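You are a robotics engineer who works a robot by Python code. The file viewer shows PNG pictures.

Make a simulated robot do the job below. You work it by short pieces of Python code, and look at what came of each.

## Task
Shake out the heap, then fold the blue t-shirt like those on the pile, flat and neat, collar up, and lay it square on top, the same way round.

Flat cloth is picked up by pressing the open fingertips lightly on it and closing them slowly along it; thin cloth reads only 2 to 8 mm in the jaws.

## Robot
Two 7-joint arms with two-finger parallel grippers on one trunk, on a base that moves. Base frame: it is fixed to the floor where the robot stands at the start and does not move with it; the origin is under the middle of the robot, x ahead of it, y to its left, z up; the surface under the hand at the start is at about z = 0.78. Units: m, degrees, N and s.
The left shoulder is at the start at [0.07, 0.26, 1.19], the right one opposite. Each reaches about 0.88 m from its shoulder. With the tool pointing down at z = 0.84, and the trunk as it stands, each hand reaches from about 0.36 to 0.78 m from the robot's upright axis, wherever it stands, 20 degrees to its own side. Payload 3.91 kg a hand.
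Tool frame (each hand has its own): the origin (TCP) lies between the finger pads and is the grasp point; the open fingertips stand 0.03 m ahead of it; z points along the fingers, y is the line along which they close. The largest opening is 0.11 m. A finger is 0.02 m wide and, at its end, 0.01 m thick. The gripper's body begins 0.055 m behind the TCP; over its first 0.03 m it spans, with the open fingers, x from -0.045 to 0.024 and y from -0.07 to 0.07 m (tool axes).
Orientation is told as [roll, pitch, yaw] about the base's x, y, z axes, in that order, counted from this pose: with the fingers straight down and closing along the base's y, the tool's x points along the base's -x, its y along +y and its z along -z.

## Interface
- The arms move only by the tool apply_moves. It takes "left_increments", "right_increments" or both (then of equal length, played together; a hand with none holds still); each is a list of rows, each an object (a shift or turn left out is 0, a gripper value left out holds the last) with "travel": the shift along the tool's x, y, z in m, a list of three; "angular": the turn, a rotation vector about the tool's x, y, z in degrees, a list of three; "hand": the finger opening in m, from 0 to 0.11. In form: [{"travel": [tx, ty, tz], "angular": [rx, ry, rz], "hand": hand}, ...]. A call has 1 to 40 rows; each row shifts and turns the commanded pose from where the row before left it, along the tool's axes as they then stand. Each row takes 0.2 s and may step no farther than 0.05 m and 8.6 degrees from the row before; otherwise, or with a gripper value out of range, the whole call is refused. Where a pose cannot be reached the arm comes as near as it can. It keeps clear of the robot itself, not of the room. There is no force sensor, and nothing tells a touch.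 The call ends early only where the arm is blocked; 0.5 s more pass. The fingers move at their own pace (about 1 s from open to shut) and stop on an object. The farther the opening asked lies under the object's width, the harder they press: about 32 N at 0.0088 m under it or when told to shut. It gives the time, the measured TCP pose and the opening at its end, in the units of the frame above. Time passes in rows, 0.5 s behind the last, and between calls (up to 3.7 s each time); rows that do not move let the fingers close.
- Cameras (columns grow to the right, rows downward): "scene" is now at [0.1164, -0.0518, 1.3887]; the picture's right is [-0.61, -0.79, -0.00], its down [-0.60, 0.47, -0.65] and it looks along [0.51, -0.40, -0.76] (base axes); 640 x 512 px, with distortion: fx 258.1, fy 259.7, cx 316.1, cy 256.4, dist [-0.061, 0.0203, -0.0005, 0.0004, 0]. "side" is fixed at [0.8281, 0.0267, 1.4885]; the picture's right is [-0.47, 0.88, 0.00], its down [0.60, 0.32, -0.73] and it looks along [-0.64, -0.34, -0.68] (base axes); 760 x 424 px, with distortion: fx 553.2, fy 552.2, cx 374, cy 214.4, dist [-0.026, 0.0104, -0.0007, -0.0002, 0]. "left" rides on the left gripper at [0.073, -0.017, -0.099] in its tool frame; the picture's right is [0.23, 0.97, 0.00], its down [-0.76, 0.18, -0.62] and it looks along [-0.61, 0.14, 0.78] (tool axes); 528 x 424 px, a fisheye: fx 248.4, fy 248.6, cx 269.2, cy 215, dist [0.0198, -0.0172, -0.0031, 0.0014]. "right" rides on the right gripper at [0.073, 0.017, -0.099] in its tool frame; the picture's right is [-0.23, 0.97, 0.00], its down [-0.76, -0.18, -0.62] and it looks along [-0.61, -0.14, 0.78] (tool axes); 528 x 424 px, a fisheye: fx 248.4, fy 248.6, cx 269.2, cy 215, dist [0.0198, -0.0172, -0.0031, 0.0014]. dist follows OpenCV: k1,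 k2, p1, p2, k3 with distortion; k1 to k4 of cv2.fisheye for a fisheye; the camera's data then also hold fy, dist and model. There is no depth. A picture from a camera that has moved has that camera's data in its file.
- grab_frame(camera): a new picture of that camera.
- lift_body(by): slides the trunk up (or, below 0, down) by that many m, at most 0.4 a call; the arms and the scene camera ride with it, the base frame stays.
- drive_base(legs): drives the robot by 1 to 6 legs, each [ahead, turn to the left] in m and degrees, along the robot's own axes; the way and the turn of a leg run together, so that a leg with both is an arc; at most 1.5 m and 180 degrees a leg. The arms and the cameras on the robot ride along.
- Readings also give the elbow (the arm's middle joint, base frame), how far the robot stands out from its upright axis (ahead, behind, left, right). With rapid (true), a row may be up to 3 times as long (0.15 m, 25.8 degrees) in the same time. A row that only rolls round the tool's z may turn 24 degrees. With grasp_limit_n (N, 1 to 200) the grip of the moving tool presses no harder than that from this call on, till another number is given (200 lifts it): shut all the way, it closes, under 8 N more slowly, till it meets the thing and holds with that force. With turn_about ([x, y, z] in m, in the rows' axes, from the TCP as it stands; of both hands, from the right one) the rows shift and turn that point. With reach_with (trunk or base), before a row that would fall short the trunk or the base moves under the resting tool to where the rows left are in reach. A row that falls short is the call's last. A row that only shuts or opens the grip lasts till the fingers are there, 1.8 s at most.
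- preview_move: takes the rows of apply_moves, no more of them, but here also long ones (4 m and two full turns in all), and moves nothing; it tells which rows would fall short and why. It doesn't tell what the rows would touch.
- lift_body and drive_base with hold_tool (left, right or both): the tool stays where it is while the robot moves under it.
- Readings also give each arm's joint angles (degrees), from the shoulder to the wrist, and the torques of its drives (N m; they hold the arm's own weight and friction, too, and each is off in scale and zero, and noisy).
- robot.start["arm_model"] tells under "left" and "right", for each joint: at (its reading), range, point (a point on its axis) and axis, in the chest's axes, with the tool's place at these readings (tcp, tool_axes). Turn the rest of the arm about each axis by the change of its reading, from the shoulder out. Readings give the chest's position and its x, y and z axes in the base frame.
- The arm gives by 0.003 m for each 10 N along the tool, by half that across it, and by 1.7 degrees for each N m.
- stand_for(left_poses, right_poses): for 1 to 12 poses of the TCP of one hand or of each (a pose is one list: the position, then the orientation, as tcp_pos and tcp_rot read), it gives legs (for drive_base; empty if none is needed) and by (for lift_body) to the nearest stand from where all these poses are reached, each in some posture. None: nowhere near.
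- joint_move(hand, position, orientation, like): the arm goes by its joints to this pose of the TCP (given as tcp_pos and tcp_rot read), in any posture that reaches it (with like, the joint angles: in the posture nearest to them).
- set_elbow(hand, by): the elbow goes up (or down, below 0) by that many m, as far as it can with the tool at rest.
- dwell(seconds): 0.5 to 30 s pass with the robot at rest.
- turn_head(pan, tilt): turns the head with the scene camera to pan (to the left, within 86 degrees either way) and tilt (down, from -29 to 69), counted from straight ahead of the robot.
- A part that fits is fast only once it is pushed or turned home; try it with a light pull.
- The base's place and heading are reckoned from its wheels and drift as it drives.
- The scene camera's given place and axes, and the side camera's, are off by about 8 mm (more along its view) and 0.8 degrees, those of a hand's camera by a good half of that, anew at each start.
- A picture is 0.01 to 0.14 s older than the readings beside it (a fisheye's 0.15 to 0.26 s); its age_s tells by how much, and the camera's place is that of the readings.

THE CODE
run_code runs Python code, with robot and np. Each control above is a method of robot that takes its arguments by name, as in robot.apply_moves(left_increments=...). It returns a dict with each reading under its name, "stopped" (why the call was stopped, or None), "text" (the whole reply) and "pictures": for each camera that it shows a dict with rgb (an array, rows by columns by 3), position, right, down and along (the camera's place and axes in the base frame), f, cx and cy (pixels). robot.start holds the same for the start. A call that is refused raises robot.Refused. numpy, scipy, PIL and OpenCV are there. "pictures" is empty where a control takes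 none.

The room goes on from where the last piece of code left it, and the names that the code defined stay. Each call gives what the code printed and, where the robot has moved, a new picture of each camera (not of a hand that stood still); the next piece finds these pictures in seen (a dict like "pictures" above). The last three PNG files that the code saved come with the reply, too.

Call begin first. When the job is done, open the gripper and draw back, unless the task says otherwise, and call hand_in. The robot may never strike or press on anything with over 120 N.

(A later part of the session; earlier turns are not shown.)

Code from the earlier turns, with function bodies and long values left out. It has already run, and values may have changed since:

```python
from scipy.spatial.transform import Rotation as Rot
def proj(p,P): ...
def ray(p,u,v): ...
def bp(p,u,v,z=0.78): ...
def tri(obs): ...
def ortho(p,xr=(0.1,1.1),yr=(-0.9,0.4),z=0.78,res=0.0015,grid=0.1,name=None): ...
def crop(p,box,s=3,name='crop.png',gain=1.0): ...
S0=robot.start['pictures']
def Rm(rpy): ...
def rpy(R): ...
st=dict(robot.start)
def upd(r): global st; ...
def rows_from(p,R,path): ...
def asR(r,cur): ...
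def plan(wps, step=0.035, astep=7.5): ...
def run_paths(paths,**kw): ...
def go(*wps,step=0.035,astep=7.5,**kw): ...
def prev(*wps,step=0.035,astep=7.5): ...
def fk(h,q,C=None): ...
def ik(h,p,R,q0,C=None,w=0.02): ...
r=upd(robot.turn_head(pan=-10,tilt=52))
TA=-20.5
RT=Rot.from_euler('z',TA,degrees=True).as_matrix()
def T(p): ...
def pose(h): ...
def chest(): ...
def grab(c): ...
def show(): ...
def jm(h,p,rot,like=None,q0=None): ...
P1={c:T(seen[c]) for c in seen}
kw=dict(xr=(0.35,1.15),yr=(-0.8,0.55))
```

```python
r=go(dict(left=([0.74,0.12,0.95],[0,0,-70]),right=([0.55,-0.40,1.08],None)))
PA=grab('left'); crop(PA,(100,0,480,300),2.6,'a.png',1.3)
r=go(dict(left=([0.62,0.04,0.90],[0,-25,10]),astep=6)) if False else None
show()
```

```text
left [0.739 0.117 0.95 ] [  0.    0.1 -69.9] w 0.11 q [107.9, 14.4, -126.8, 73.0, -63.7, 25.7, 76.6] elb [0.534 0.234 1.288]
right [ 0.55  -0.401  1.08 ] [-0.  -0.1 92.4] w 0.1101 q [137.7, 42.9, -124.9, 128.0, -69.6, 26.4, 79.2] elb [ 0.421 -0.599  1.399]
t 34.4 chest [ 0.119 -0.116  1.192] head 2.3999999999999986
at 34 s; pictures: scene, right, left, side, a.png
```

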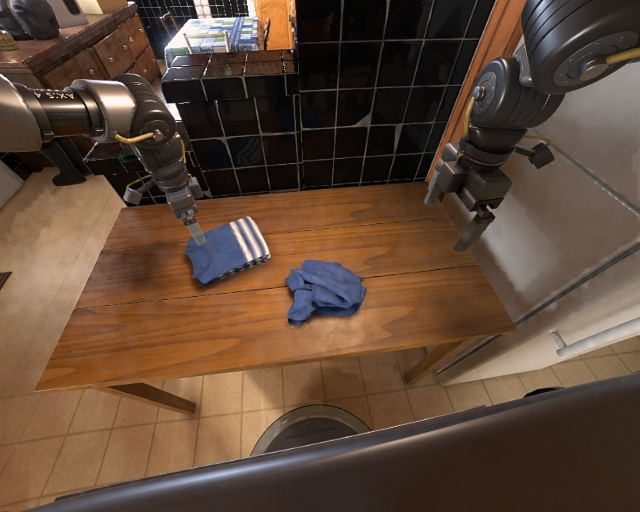

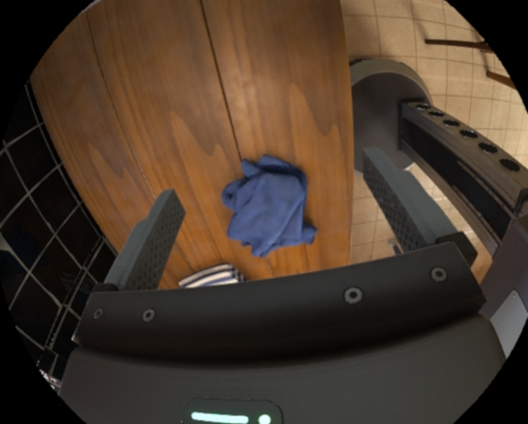

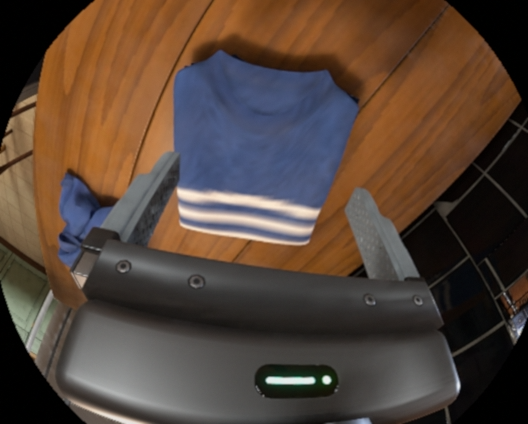

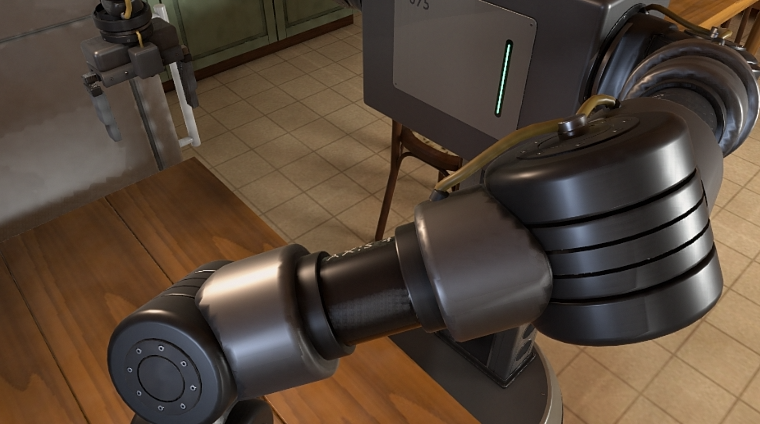

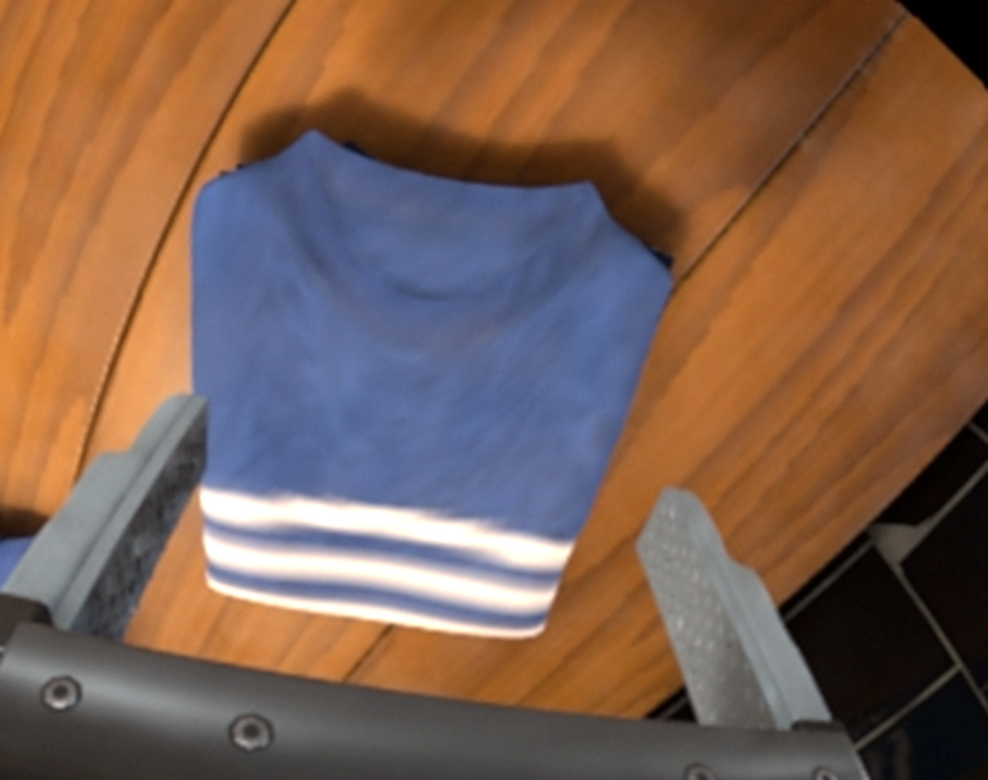

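```python
r=go(dict(left=([0.52,0.25,1.08],[0,0,-90])))
r=go(dict(right=([0.58,-0.15,1.0],[0,0,70])))
Rv=Rot.from_euler('z',45,degrees=True).as_matrix()@Rm([0,-20,0])
r=go(dict(right=([0.61,-0.02,0.88],Rv)))
PB=grab('right'); crop(PB,(100,40,460,300),2.8,'a.png',1.3)
show()
```

```text
off left [0.001 0.004 0.001] 0.4
  off right [-0.005 -0.002 -0.   ] 0.4
  off right [0.006 0.001 0.   ] 0.2
left [0.519 0.257 1.079] [ -0.4  -0.1 -89.9] w 0.11 q [138.8, 50.1, -125.6, 125.8, -76.3, 26.4, 67.0] elb [0.352 0.431 1.373]
right [ 0.616 -0.019  0.88 ] [ -0.2 -20.   45. ] w 0.1101 q [100.0, -5.9, -116.7, 95.5, -51.2, -9.8, 148.2] elb [ 0.567 -0.293  1.239]
t 41.2 chest [ 0.119 -0.115  1.189] head 2.3999999999999986
at 41 s; pictures: scene, right, left, side, a.png
```

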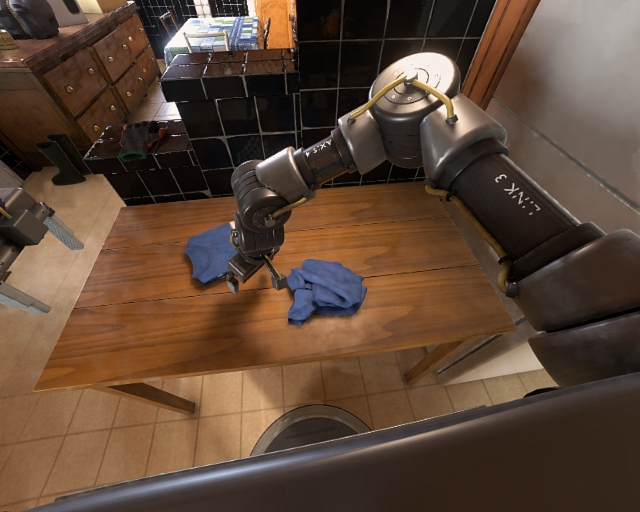

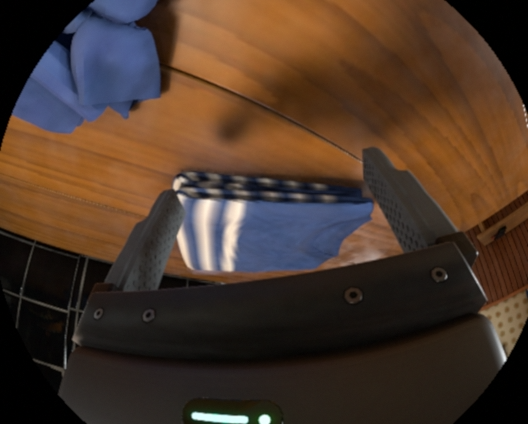

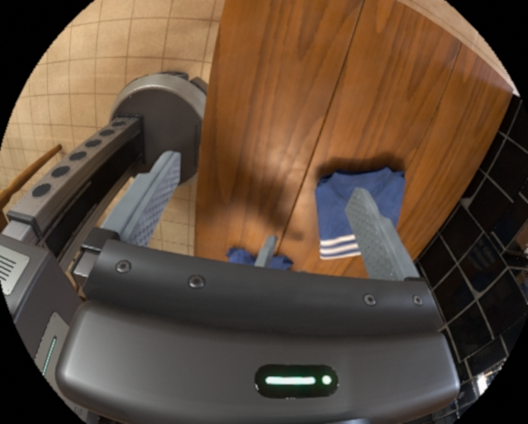

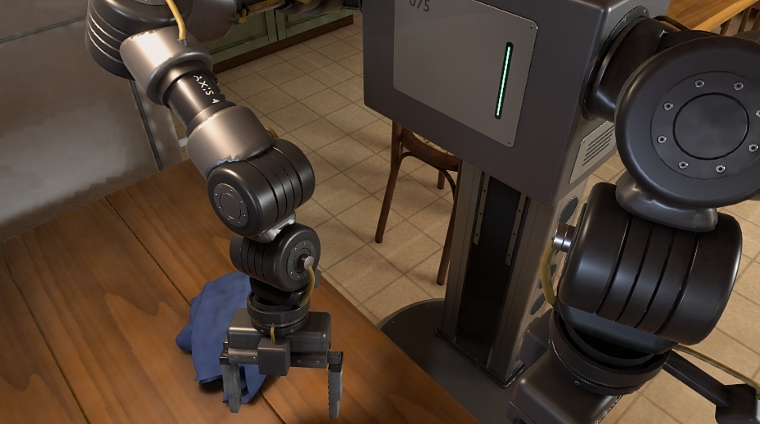

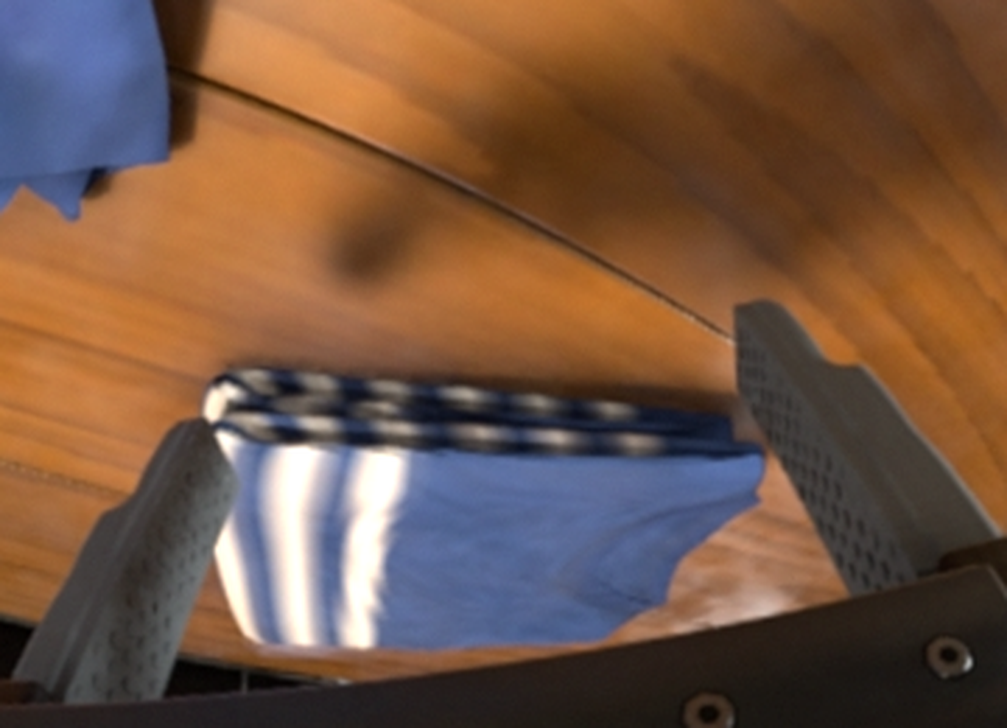

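```python
for n,a,b in[('near shoulder',(177,71),(372,202)),('near peak',(221,50),(371,218)),('far peak',(327,70),(338,254)),('fold near',(180,224),(180,195)),('fold far',(309,243),(190,270)),('stripe near',(177,188),(246,201)),('stripe far',(321,208),(233,271))]:
    print(n,tri([(PA,*a),(PB,*b)]))
r=go(dict(right=([0.58,-0.15,1.0],[0,0,70])),dict(right=([0.58,-0.27,0.98],[0,0,90])))
PC=grab('right'); crop(PC,(120,20,420,280),3.2,'a.png',1.4)
crop(S0['side'],(160,255,340,415),5,'b.png',1.5)
ortho(PA,xr=(0.6,0.95),yr=(-0.1,0.25),z=0.815,res=0.0005,grid=0.05,name='c.png');
```

```text
near shoulder (array([0.635, 0.121, 0.819]), [array([-0.2, -0.3]), array([-0.3,  0.1])])
near peak (array([0.661, 0.156, 0.814]), [array([-0.2, -0.3]), array([-0.3,  0.1])])
far peak (array([0.75 , 0.192, 0.817]), [array([0.2, 0.5]), array([ 0.3, -0.1])])
fold near (array([ 0.709, -0.048,  0.817]), [array([-0. , -0.1]), array([-0. ,  0.1])])
fold far (array([0.868, 0.013, 0.822]), [array([0.1, 3.9]), array([ 2.5, -2.5])])
stripe near (array([0.687, 0.006, 0.822]), [array([-0.1, -0.3]), array([-0.3,  0.2])])
stripe far (array([0.841, 0.069, 0.825]), [array([0.3, 3.1]), array([ 1.9, -1.6])])
at 44 s; pictures: scene, right, side, a.png, b.png, c.png
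```

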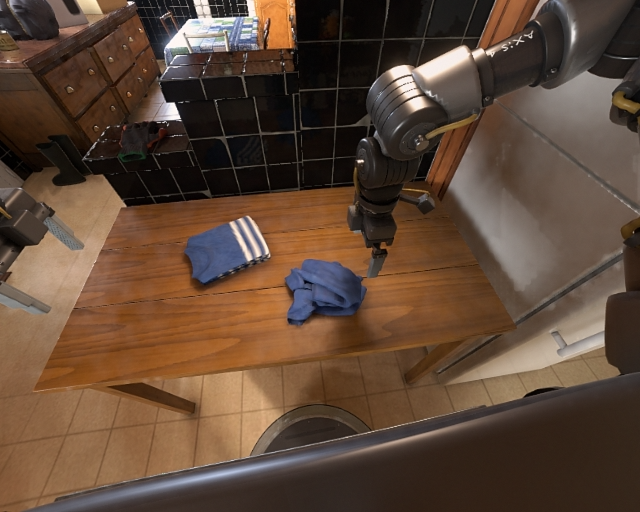

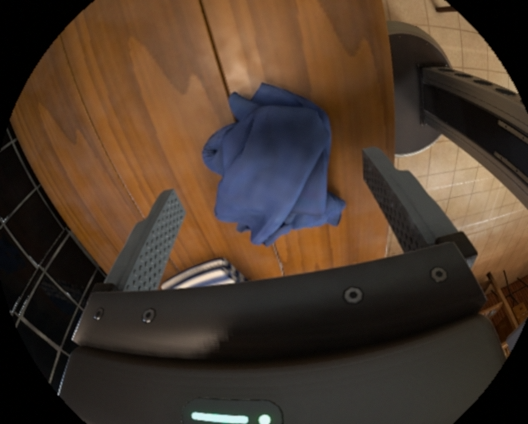

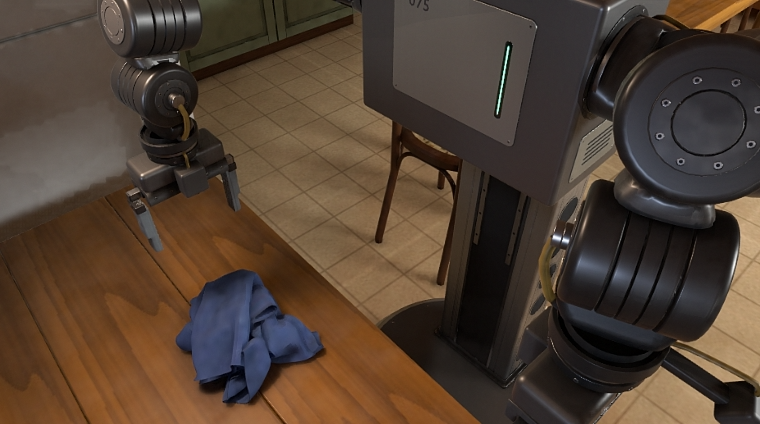

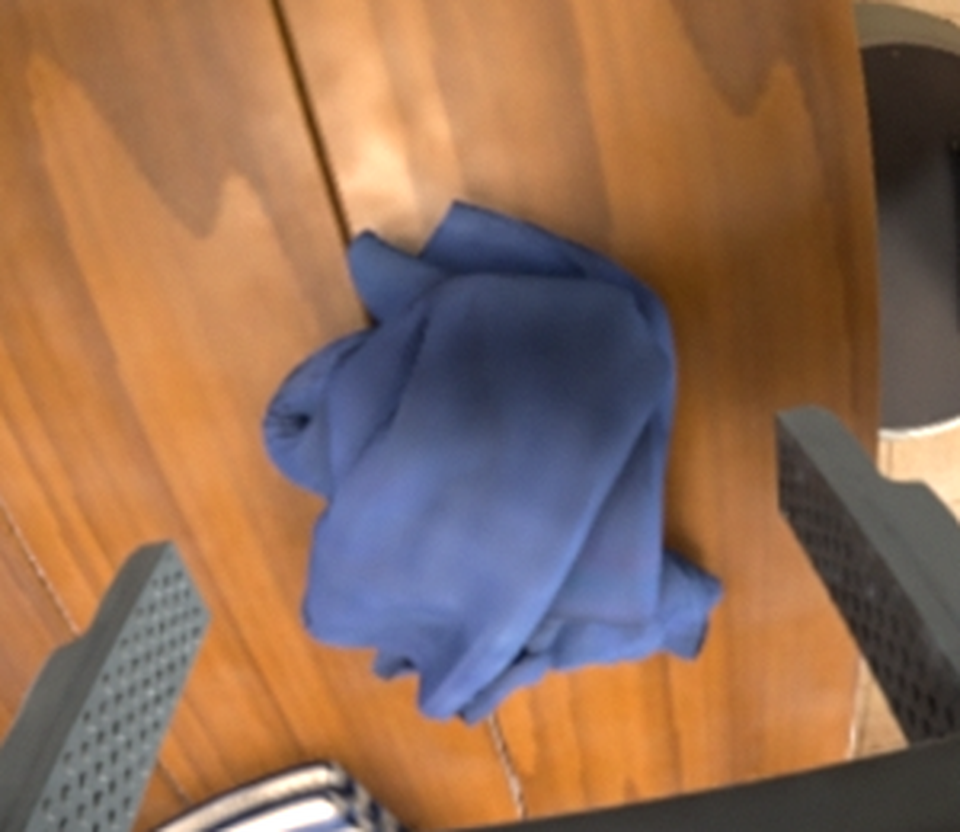

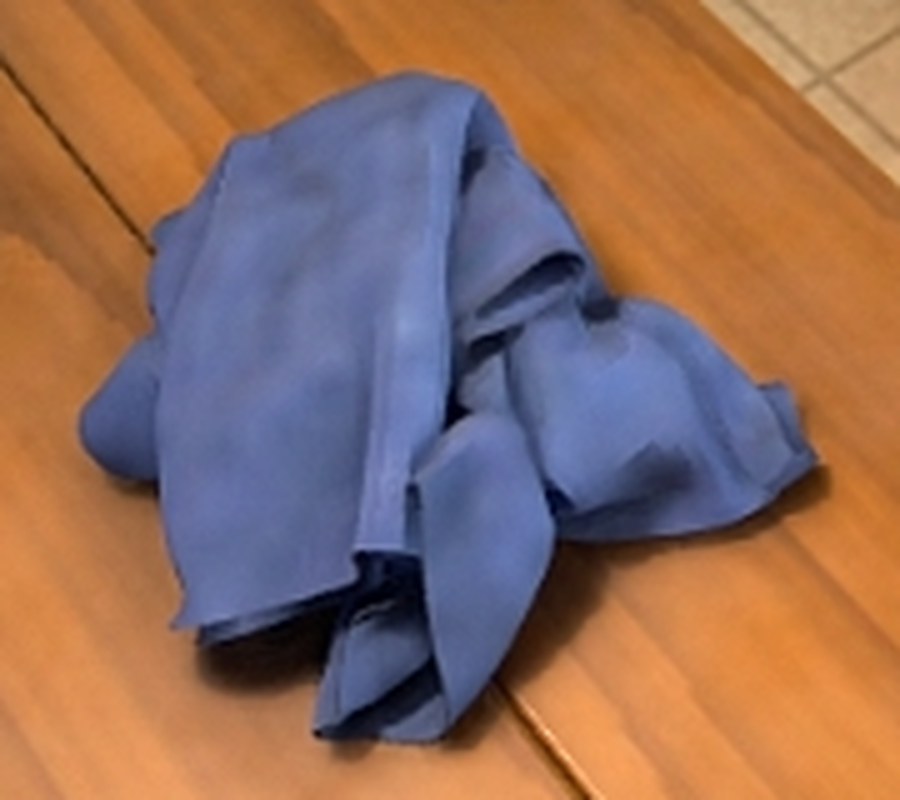

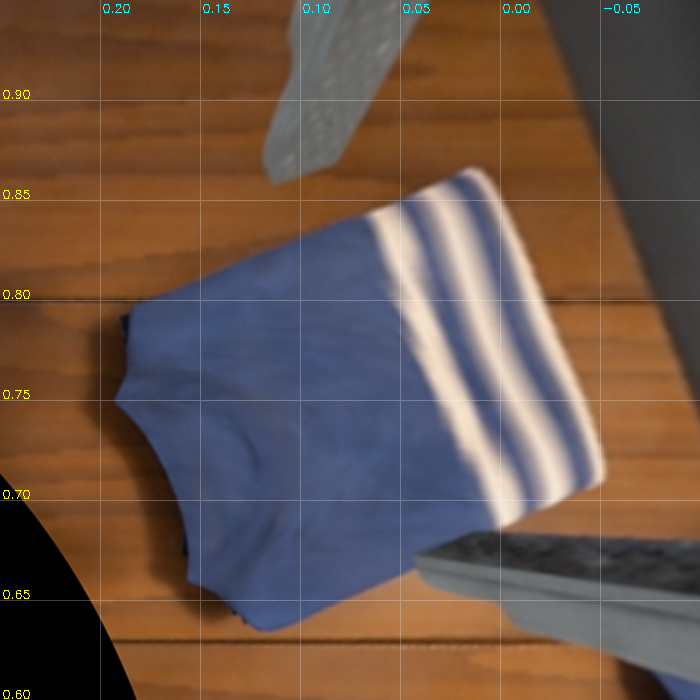

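```python
def probe(h,uv,rot,z0=0.825,z1=0.796,dz=0.002,g=0.04):
    go({h:([uv[0],uv[1],z0+0.04],rot,g)},{h:([uv[0],uv[1],z0],rot,g),'step':0.015},{h:(None,),'n':2})
    print(h,pose(h)[0].round(4))
    z=pose(h)[0][2]; zc=z
    while zc>z1:
        zc-=dz
        upd(robot.apply_moves(**{h+'_increments':[{'travel':[0,0,dz]},{}]}))
        p=pose(h)[0]; print(round(zc,4),p.round(4),st[h+'_joint torques'][:4])
        if p[2]-zc>0.0028: break
    upd(robot.apply_moves(**{h+'_increments':[{'travel':[0,0,-0.03]}]}))
    print('after up',pose(h)[0].round(4),'expected',zc+0.03)
go(dict(right=([0.55,-0.40,0.98],[0,0,90])))
probe('right',(0.55,-0.40),[0,0,90])
```

```text
right [ 0.548 -0.401  0.827]
0.8245 [ 0.548 -0.401  0.823] [24.25, -1.32, 7.17, 0.21]
0.8225 [ 0.547 -0.401  0.822] [24.09, -1.4, 6.98, 0.15]
0.8205 [ 0.547 -0.402  0.819] [24.22, -1.26, 7.06, 0.1]
0.8185 [ 0.547 -0.4    0.818] [23.9, -1.31, 7.04, 0.24]
0.8165 [ 0.548 -0.401  0.816] [23.97, -0.72, 7.15, 0.22]
0.8145 [ 0.548 -0.402  0.813] [24.15, -1.32, 6.94, 0.29]
0.8125 [ 0.547 -0.401  0.81 ] [24.24, -0.92, 6.98, 0.54]
0.8105 [ 0.548 -0.4    0.81 ] [24.17, -1.47, 7.2, -0.05]
0.8085 [ 0.548 -0.4    0.81 ] [20.49, -1.18, 5.89, -0.01]
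0.8065 [ 0.548 -0.4    0.81 ] [17.72, -1.53, 5.49, -0.26]
after up [ 0.546 -0.401  0.836] expected 0.8365
at 53 s; pictures: scene, right, side
```

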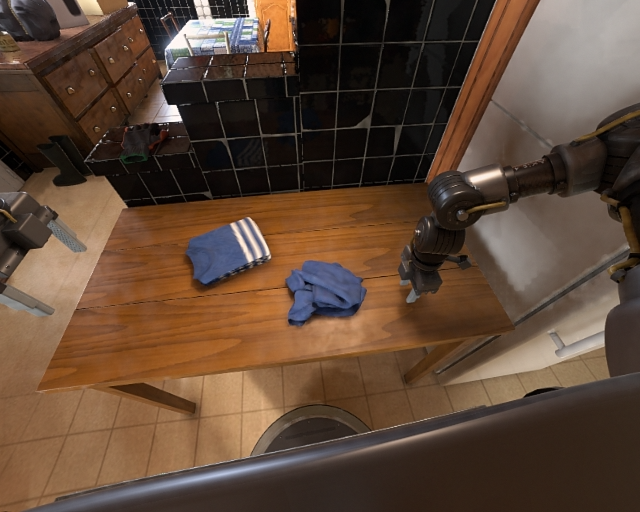

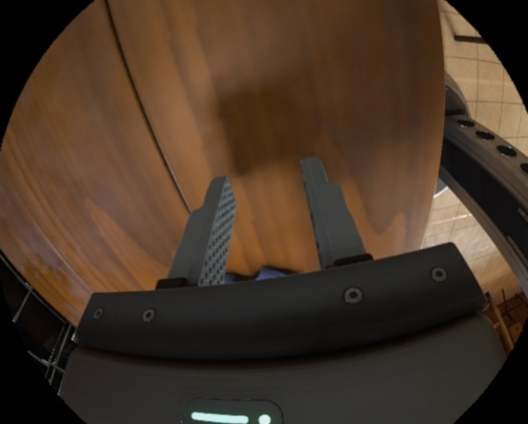

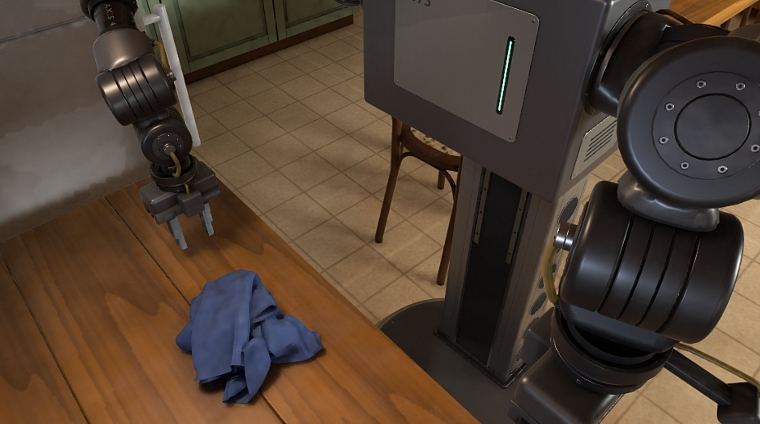

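```python
def mpose(h): return RT.T@np.array(st[h+'_tcp_pos'],float),RT.T@Rm(st[h+'_tcp_rot'])
cmd={}
def sync(*hs,wait=0.7):
    if wait: upd(robot.dwell(seconds=wait))
    for h in hs or('left','right'): cmd[h]=mpose(h)
def pose(h): return cmd[h]
def show():
    for h in('left','right'):
        p,R=mpose(h); print(h,p.round(4),rpy(R).round(1),'err',((p-cmd[h][0])*1000).round(1),'w',st[h+'_grip_width'],'q',np.round(st[h+'_joint angles']).astype(int),'elb',(RT.T@np.array(st[h+'_elbow'])).round(2))
    print('t',st['time_s'],'chest',chest()[0])
def run_paths(paths,**kw):
    rows={h:rows_from(*pose(h),paths[h]) for h in paths}
    n=len(next(iter(rows.values()))); r=None
    for i in range(0,n,40):
        r=upd(robot.apply_moves(**{h+'_increments':rows[h][i:i+40] for h in rows},**kw))
        bad=[l for l in r['text'].split('\n') if 'out of reach' in l or 'short by' in l or 'blocked' in l]
        if r.get('stopped') or bad:
            print(bad); sync(); show(); raise RuntimeError('move fell short')
        for h in paths: cmd[h]=paths[h][min(i+40,n)-1][:2]
    for h in paths:
        e=np.linalg.norm(mpose(h)[0]-cmd[h][0]); a=np.degrees(Rot.from_matrix(mpose(h)[1].T@cmd[h][1]).magnitude())
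        if e>0.005 or a>2: print('  off',h,np.round(mpose(h)[0]-cmd[h][0],4),round(a,1))
    return r
_jm=jm
def jm(h,p,rot,**k):
    r=_jm(h,p,rot,**k); sync(h); return r
def lift(by,**k):
    r=upd(robot.lift_body(by=by,**k)); sync(); return r
def head(pan,tilt): upd(robot.turn_head(pan=pan,tilt=tilt))
sync()
go(dict(right=([0.55,-0.40,0.98],[0,0,90],0.11),left=([0.62,-0.04,0.96],[0,0,-90])))
upd(robot.dwell(seconds=0.5))
PD=grab('left'); crop(PD,(120,40,420,280),3.2,'a.png',1.4); show()
```

```text
left [ 0.62  -0.042  0.964] [  0.1   0.1 -89.9] err [-0.1 -2.4  3.5] w 0.11 q [ 112    4 -117   98  -62   18   91] elb [0.54 0.16 1.32]
right [ 0.551 -0.401  0.98 ] [ 0.   0.  90.1] err [ 1.1 -1.  -0.3] w 0.1102 q [ 117   46 -118  130  -72   10   83] elb [ 0.47 -0.61  1.31]
t 56.4 chest [ 0.12  -0.116  1.194]
at 56 s; pictures: scene, right, left, side, a.png
```

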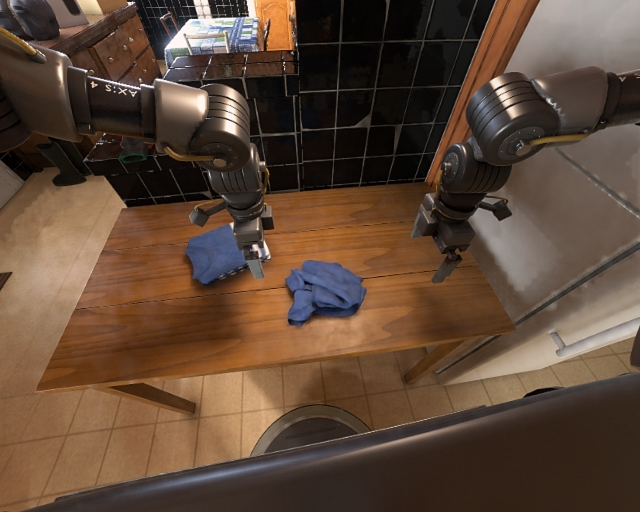

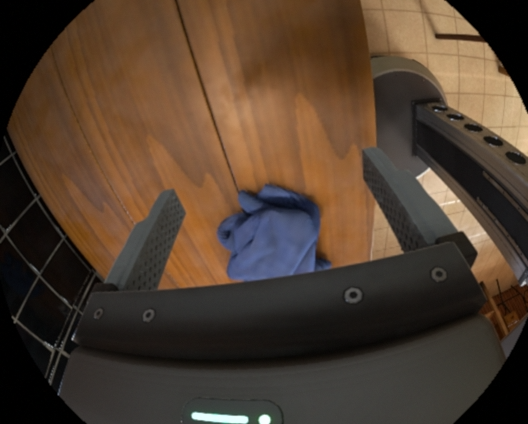

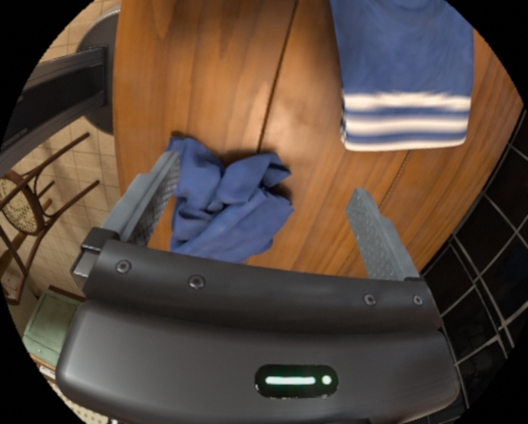

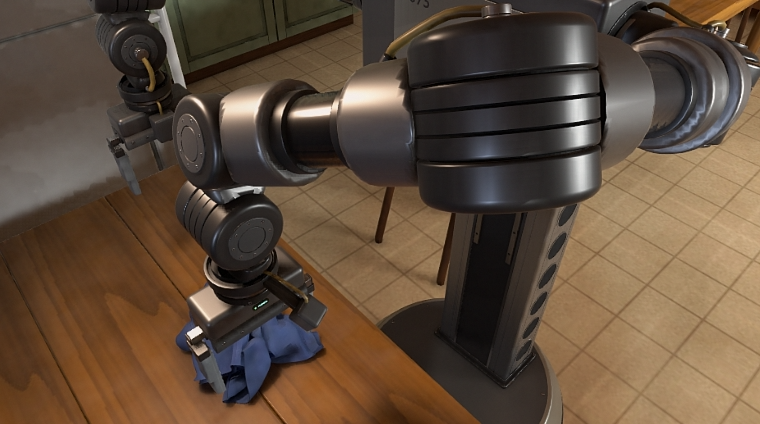

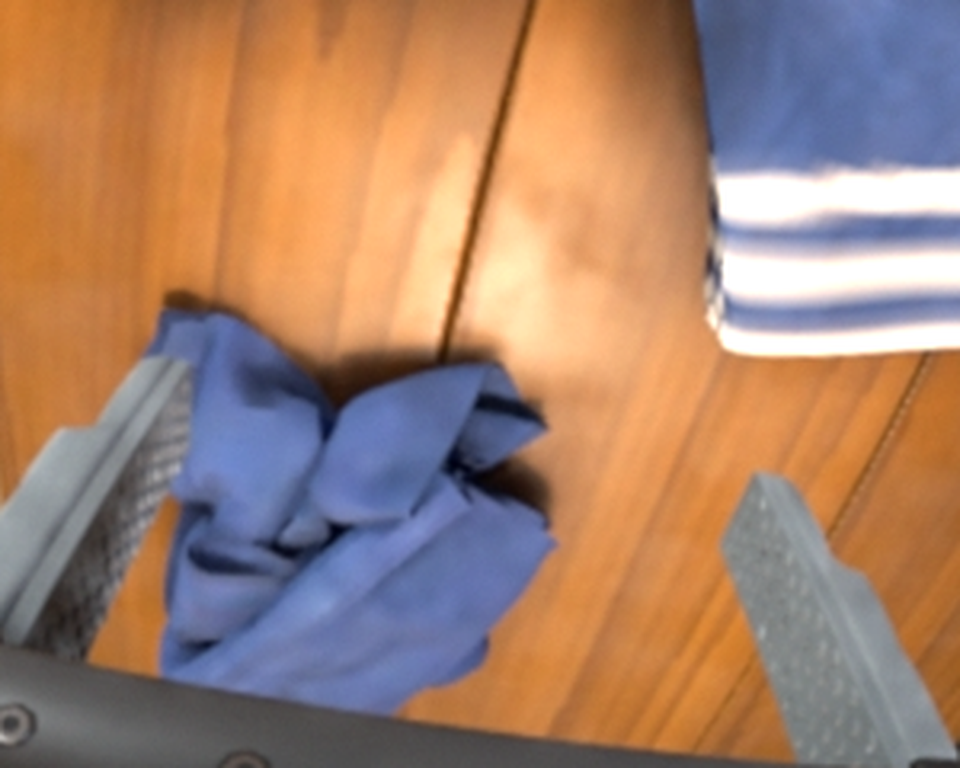

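```python
print(tri([(PD,293,210),(PC,216,218)]), tri([(PD,265,190),(PC,252,243)]))
g=np.array([0.652,-0.155])
go(dict(left=([g[0],g[1],0.90],[0,0,-115],0.07)))
go(dict(left=([g[0],g[1],0.822],None,0.07),step=0.015),dict(left=(None,),n=2))
Pg=grab('left'); crop(Pg,(120,40,420,280),2.5,'a.png',1.4)
def close(hs,frm,to=0.0,n=8,hold=3):
    hs=[hs] if isinstance(hs,str) else hs
    w=[{h:(None,None,float(g)) for h in hs} for g in np.linspace(frm,to,n+1)[1:]]+[{**{h:(None,None,to) for h in hs},'n':hold}]
    return go(*w)
close('left',0.07)
go(dict(left=([g[0]-0.02,g[1]-0.04,1.0],[0,0,-90]),step=0.025)); show()
```

```text
(array([ 0.679, -0.151,  0.812]), [array([2.1, 1.1]), array([ 2.1, -0.7])]) (array([ 0.635, -0.115,  0.836]), [array([2.8, 1.2]), array([ 2.3, -0.5])])
  off left [ 0.001 -0.004  0.004] 0.5
  off left [ 0.    -0.004  0.004] 0.4
  off left [-0.001 -0.006  0.002] 0.4
left [ 0.631 -0.201  1.002] [  0.3   0.2 -89.9] err [-1.4 -5.8  2.1] w 0.007 q [ 111  -19 -111   68  -72   28   86] elb [0.51 0.01 1.31]
right [ 0.55  -0.4    0.981] [ 0.   0.  90.1] err [-0.2 -0.3  0.5] w 0.1102 q [ 118   46 -119  130  -72    9   83] elb [ 0.47 -0.61  1.31]
t 66.3 chest [ 0.119 -0.115  1.197]
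at 67 s; pictures: scene, left, side, a.png
```

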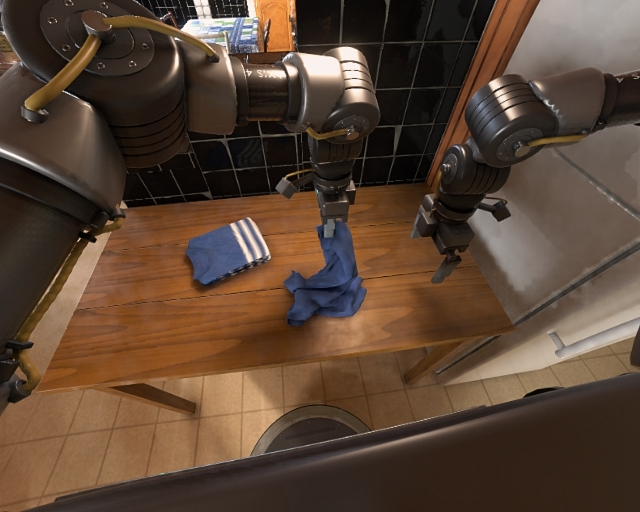

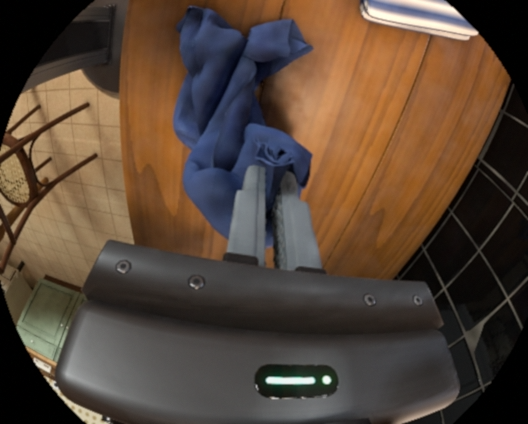

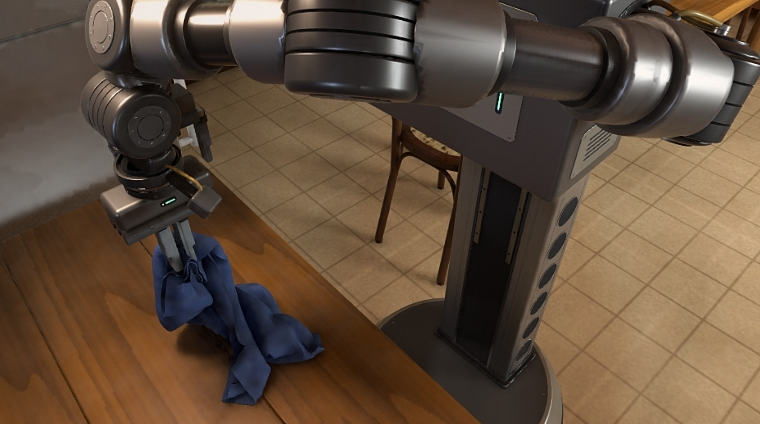

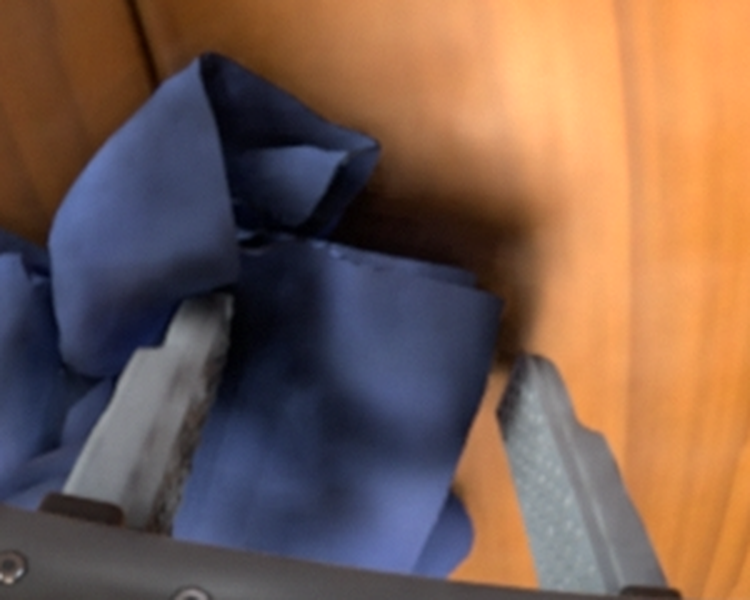

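```python
lift(0.21)
go(dict(left=([0.60,-0.17,1.33],None)))
head(-8,42); upd(robot.dwell(seconds=1)); show()
```

```text
left [ 0.601 -0.169  1.33 ] [  0.2   0.1 -89.9] err [ 0.6  1.  -0.1] w 0.007 q [ 127  -12 -108   79  -71   40   90] elb [0.48 0.05 1.62]
right [ 0.55  -0.401  1.191] [ 0.   0.  90.1] err [ 0.1 -0.1  0.1] w 0.1102 q [ 118   46 -119  130  -72   10   83] elb [ 0.47 -0.62  1.53]
t 75.6 chest [ 0.12  -0.115  1.405]
at 76 s; pictures: scene, right, left, side
```

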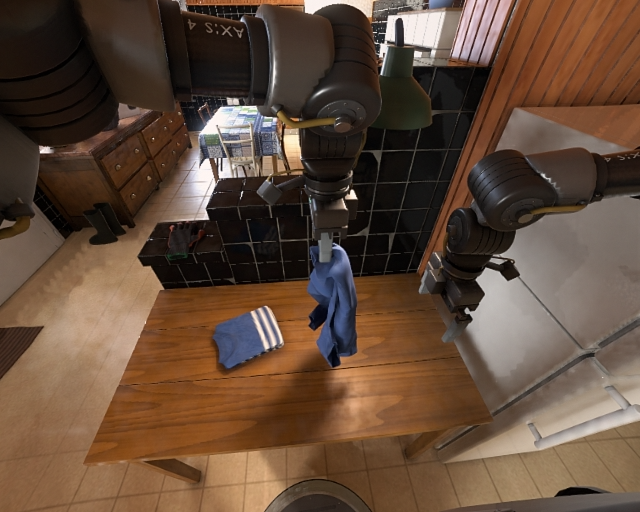

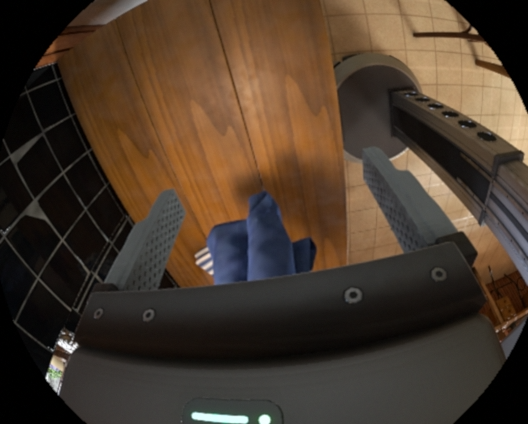

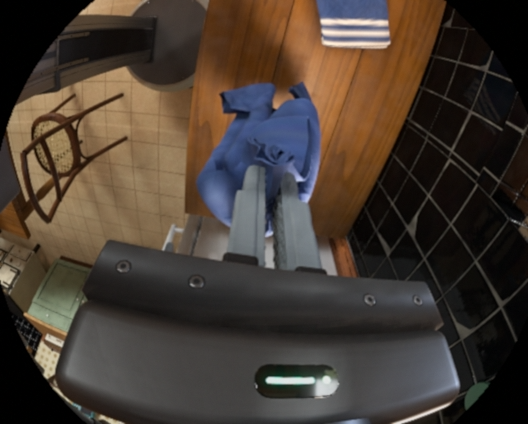

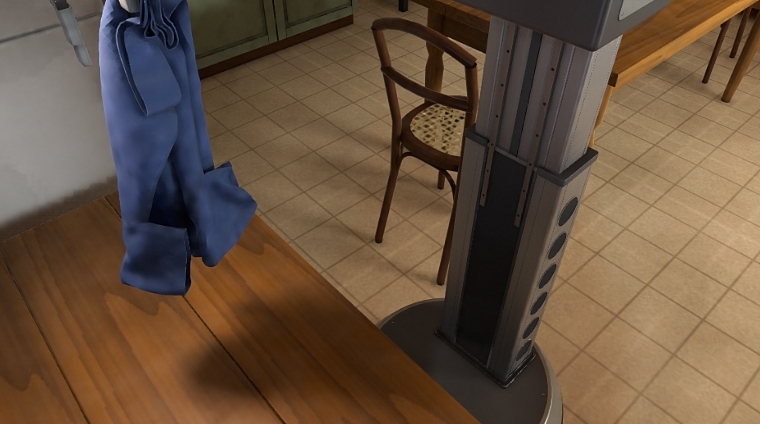

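```python
Ps=T(seen['scene'])
print('lamp ray',[bp(Ps,398,122,z).round(2) for z in(1.42,1.46,1.5)])
def shake(hs,vec,cycles=3):
    hs=[hs] if isinstance(hs,str) else hs
    paths={}
    for h in hs:
        p,R=cmd[h]; v=np.array(vec,float); L=[]
        for c in range(cycles): L+=[(p+v,R,None),(p+v,R,None),(p,R,None),(p,R,None)]
        paths[h]=L
    return run_paths(paths,rapid=True)
go(dict(left=([0.58,-0.15,1.36],None)))
shake('left',[0,0,-0.11],3)
shake('left',[-0.07,0,0],2)
upd(robot.dwell(seconds=1.5)); show()
crop(grab('scene'),(270,220,400,400),5,'a.png',1.5)
```

```text
lamp ray [array([ 1.01, -0.42,  1.42]), array([ 0.86, -0.36,  1.46]), array([ 0.7, -0.3,  1.5])]
  off left [0.011 0.006 0.002] 0.2
left [ 0.583 -0.147  1.36 ] [  0.2   0.1 -90. ] err [3.2 3.4 0.3] w 0.007 q [ 132   -8 -107   86  -69   43   93] elb [0.46 0.08 1.64]
right [ 0.55  -0.401  1.19 ] [ 0.   0.  90.1] err [-0.7  0.1 -0.9] w 0.1102 q [ 118   46 -119  130  -72   10   83] elb [ 0.46 -0.61  1.52]
t 85.6 chest [ 0.119 -0.115  1.405]
at 86 s; pictures: scene, left, side, a.png
```

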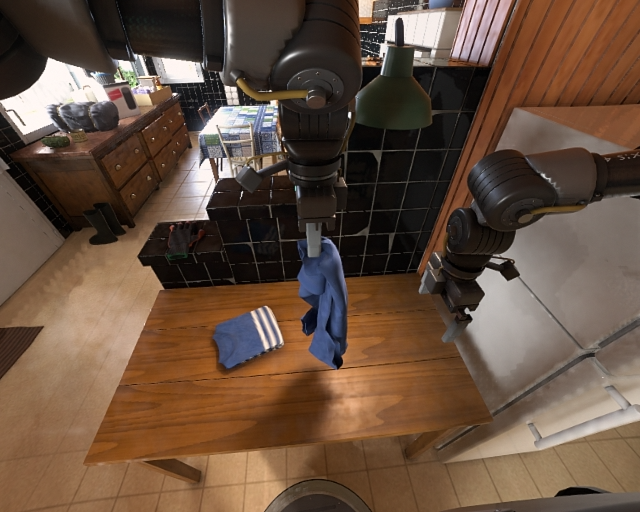

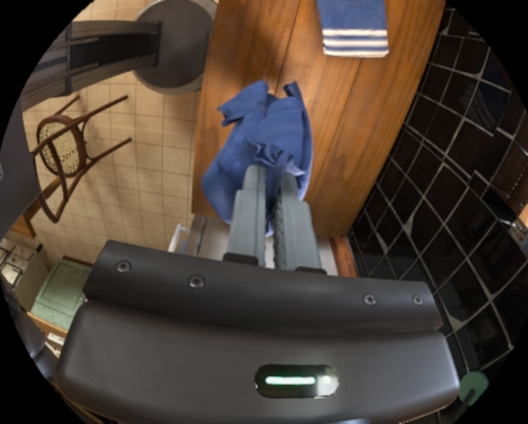

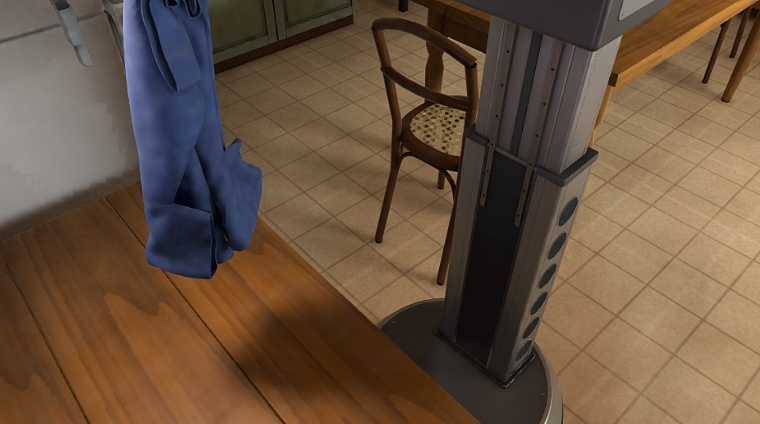

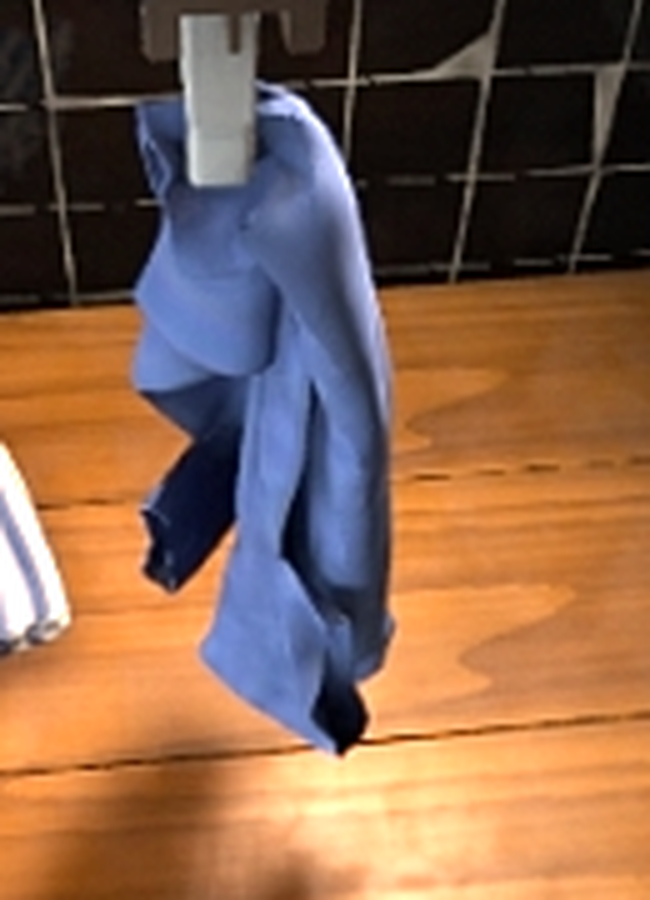

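```python
Ps=T(seen['scene']); Pd=T(S0['side'])
def vline(a,b):
    (p1,u1,v1),(p2,u2,v2)=a,b
    d1=ray(p1,u1,v1)[:2];d2=ray(p2,u2,v2)[:2]
    s=np.linalg.solve(np.c_[d1,-d2],p2['position'][:2]-p1['position'][:2]); return p1['position'][:2]+s[0]*d1
print('gasket',vline((Pd,140,90),(Ps,560,376)))
print('door edge',vline((Pd,172,130),(Ps,560,398)))
print('handle',vline((Pd,178,80),(Ps,590,428)))
print('table corner',bp(Pd,193,157),bp(Ps,493,421))
for v in(-0.67,-0.70,-0.73):
    d=ray(Ps,515,107);o=Ps['position'];print(v,o+d*(v-o[1])/d[1],o+ray(Ps,639,150)*(v-o[1])/ray(Ps,639,150)[1])
```

```text
gasket [ 0.462 -0.76 ]
door edge [ 0.424 -0.754]
handle [ 0.363 -0.802]
table corner [ 0.434 -0.639  0.78 ] [ 0.427 -0.654  0.78 ]
-0.67 [ 0.901 -0.67   1.48 ] [ 0.613 -0.67   1.477]
-0.7 [ 0.936 -0.7    1.473] [ 0.632 -0.7    1.47 ]
-0.73 [ 0.971 -0.73   1.465] [ 0.651 -0.73   1.462]
at 86 s; pictures: none, as the robot has not moved
```

```python
go(dict(left=([0.58,0.02,1.33],None),right=([0.60,-0.26,1.19],None))); show()
def drive(legs,**k):
    r=upd(robot.drive_base(legs=legs,**k)); sync(); return r
r=drive([[0,-21]]); show(); print(st['robot x, y, heading'],st['stands out'])
head(0,48)
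```

```text
off right [ 0.001  0.005 -0.002] 0.0
left [0.58  0.022 1.33 ] [  0.2  -0.2 -90.1] err [-0.2  2.4  0.1] w 0.007 q [ 130   16 -110  110  -69   33   90] elb [0.46 0.24 1.64]
right [ 0.601 -0.255  1.188] [ 0.   0.  90.1] err [ 1.   4.7 -2. ] w 0.1102 q [ 112   22 -113  114  -69   13   92] elb [ 0.54 -0.48  1.53]
t 91.7 chest [ 0.119 -0.115  1.404]
left [ 0.597 -0.158  1.329] [   0.4   -0.2 -111.5] err [0. 0. 0.] w 0.007 q [ 130   16 -110  110  -69   33   90] elb [0.57 0.09 1.63]
right [ 0.516 -0.424  1.188] [-0.1  0.  68.6] err [0. 0. 0.] w 0.1102 q [ 112   22 -113  114  -69   13   92] elb [ 0.38 -0.61  1.53]
t 95.2 chest [ 0.119 -0.114  1.406]
[0.0689, -0.1489, -39.8] [0.547, 0.284, 0.406, 0.448]
at 97 s; pictures: scene, right, left, side
```

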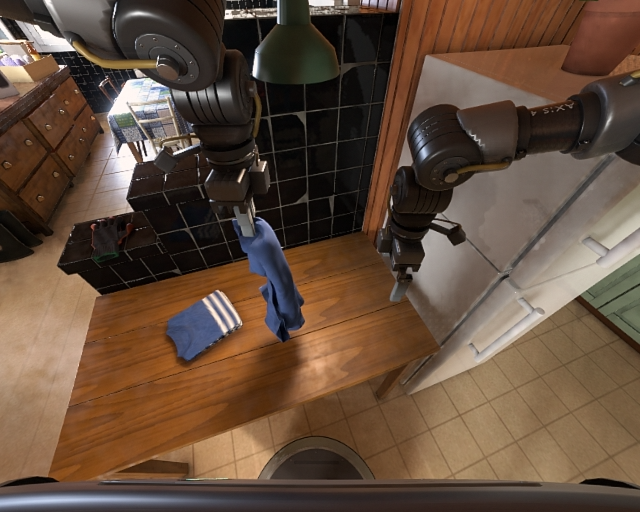

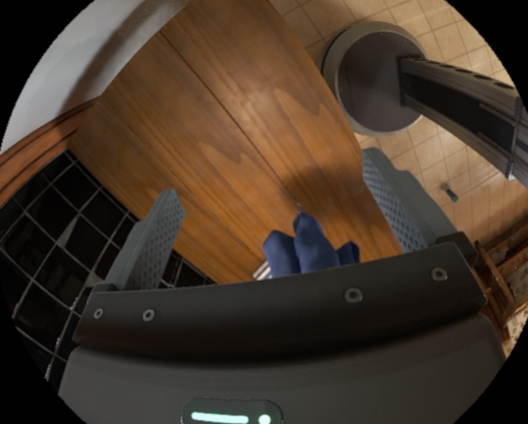

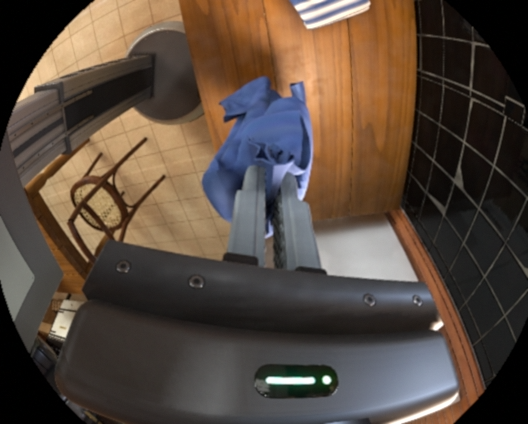

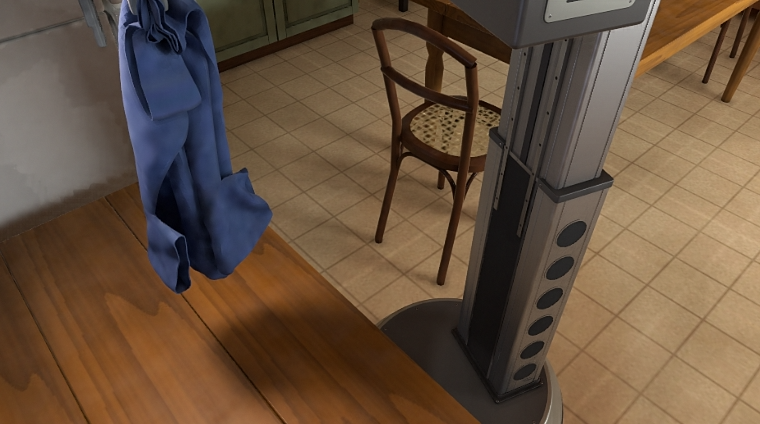

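```python
go(dict(left=([0.54,-0.22,1.35],[0,0,-55]),right=([0.50,-0.46,1.25],None))); show()
lift(-0.10); show()
def Ry(yaw,tilt=0,tdir=0):
    # fingers tilted by 'tilt' toward horizontal direction tdir
    ax=np.array([np.sin(np.radians(tdir)),-np.cos(np.radians(tdir)),0])
    return Rot.from_rotvec(ax*np.radians(tilt)).as_matrix()@Rm([0,0,yaw])
prev(dict(left=([0.52,-0.24,1.18],None)),dict(left=([0.68,-0.26,1.02],Ry(-55,15,-25))),dict(left=([0.85,-0.28,0.86],Ry(-55,35,-25))));
```

```text
left [ 0.538 -0.221  1.349] [  0.    0.1 -55.1] err [-1.8 -1.4 -0.5] w 0.007 q [ 130    7 -102  107  -71   36  156] elb [0.55 0.03 1.64]
right [ 0.5   -0.46   1.248] [-0.1  0.  68.6] err [ 0.3 -0.  -1.7] w 0.1102 q [ 122   28 -115  116  -69   21   89] elb [ 0.34 -0.63  1.57]
t 103.1 chest [ 0.119 -0.116  1.405]
left [ 0.538 -0.22   1.25 ] [  0.    0.1 -55.1] err [0. 0. 0.] w 0.007 q [ 130    7 -102  107  -70   36  156] elb [0.55 0.03 1.55]
right [ 0.499 -0.46   1.149] [-0.1  0.  68.6] err [0. 0. 0.] w 0.1102 q [ 122   28 -115  117  -69   20   89] elb [ 0.34 -0.63  1.48]
t 106.3 chest [ 0.119 -0.116  1.308]
every row is in reach
at 106 s; pictures: scene, right, left, side
```

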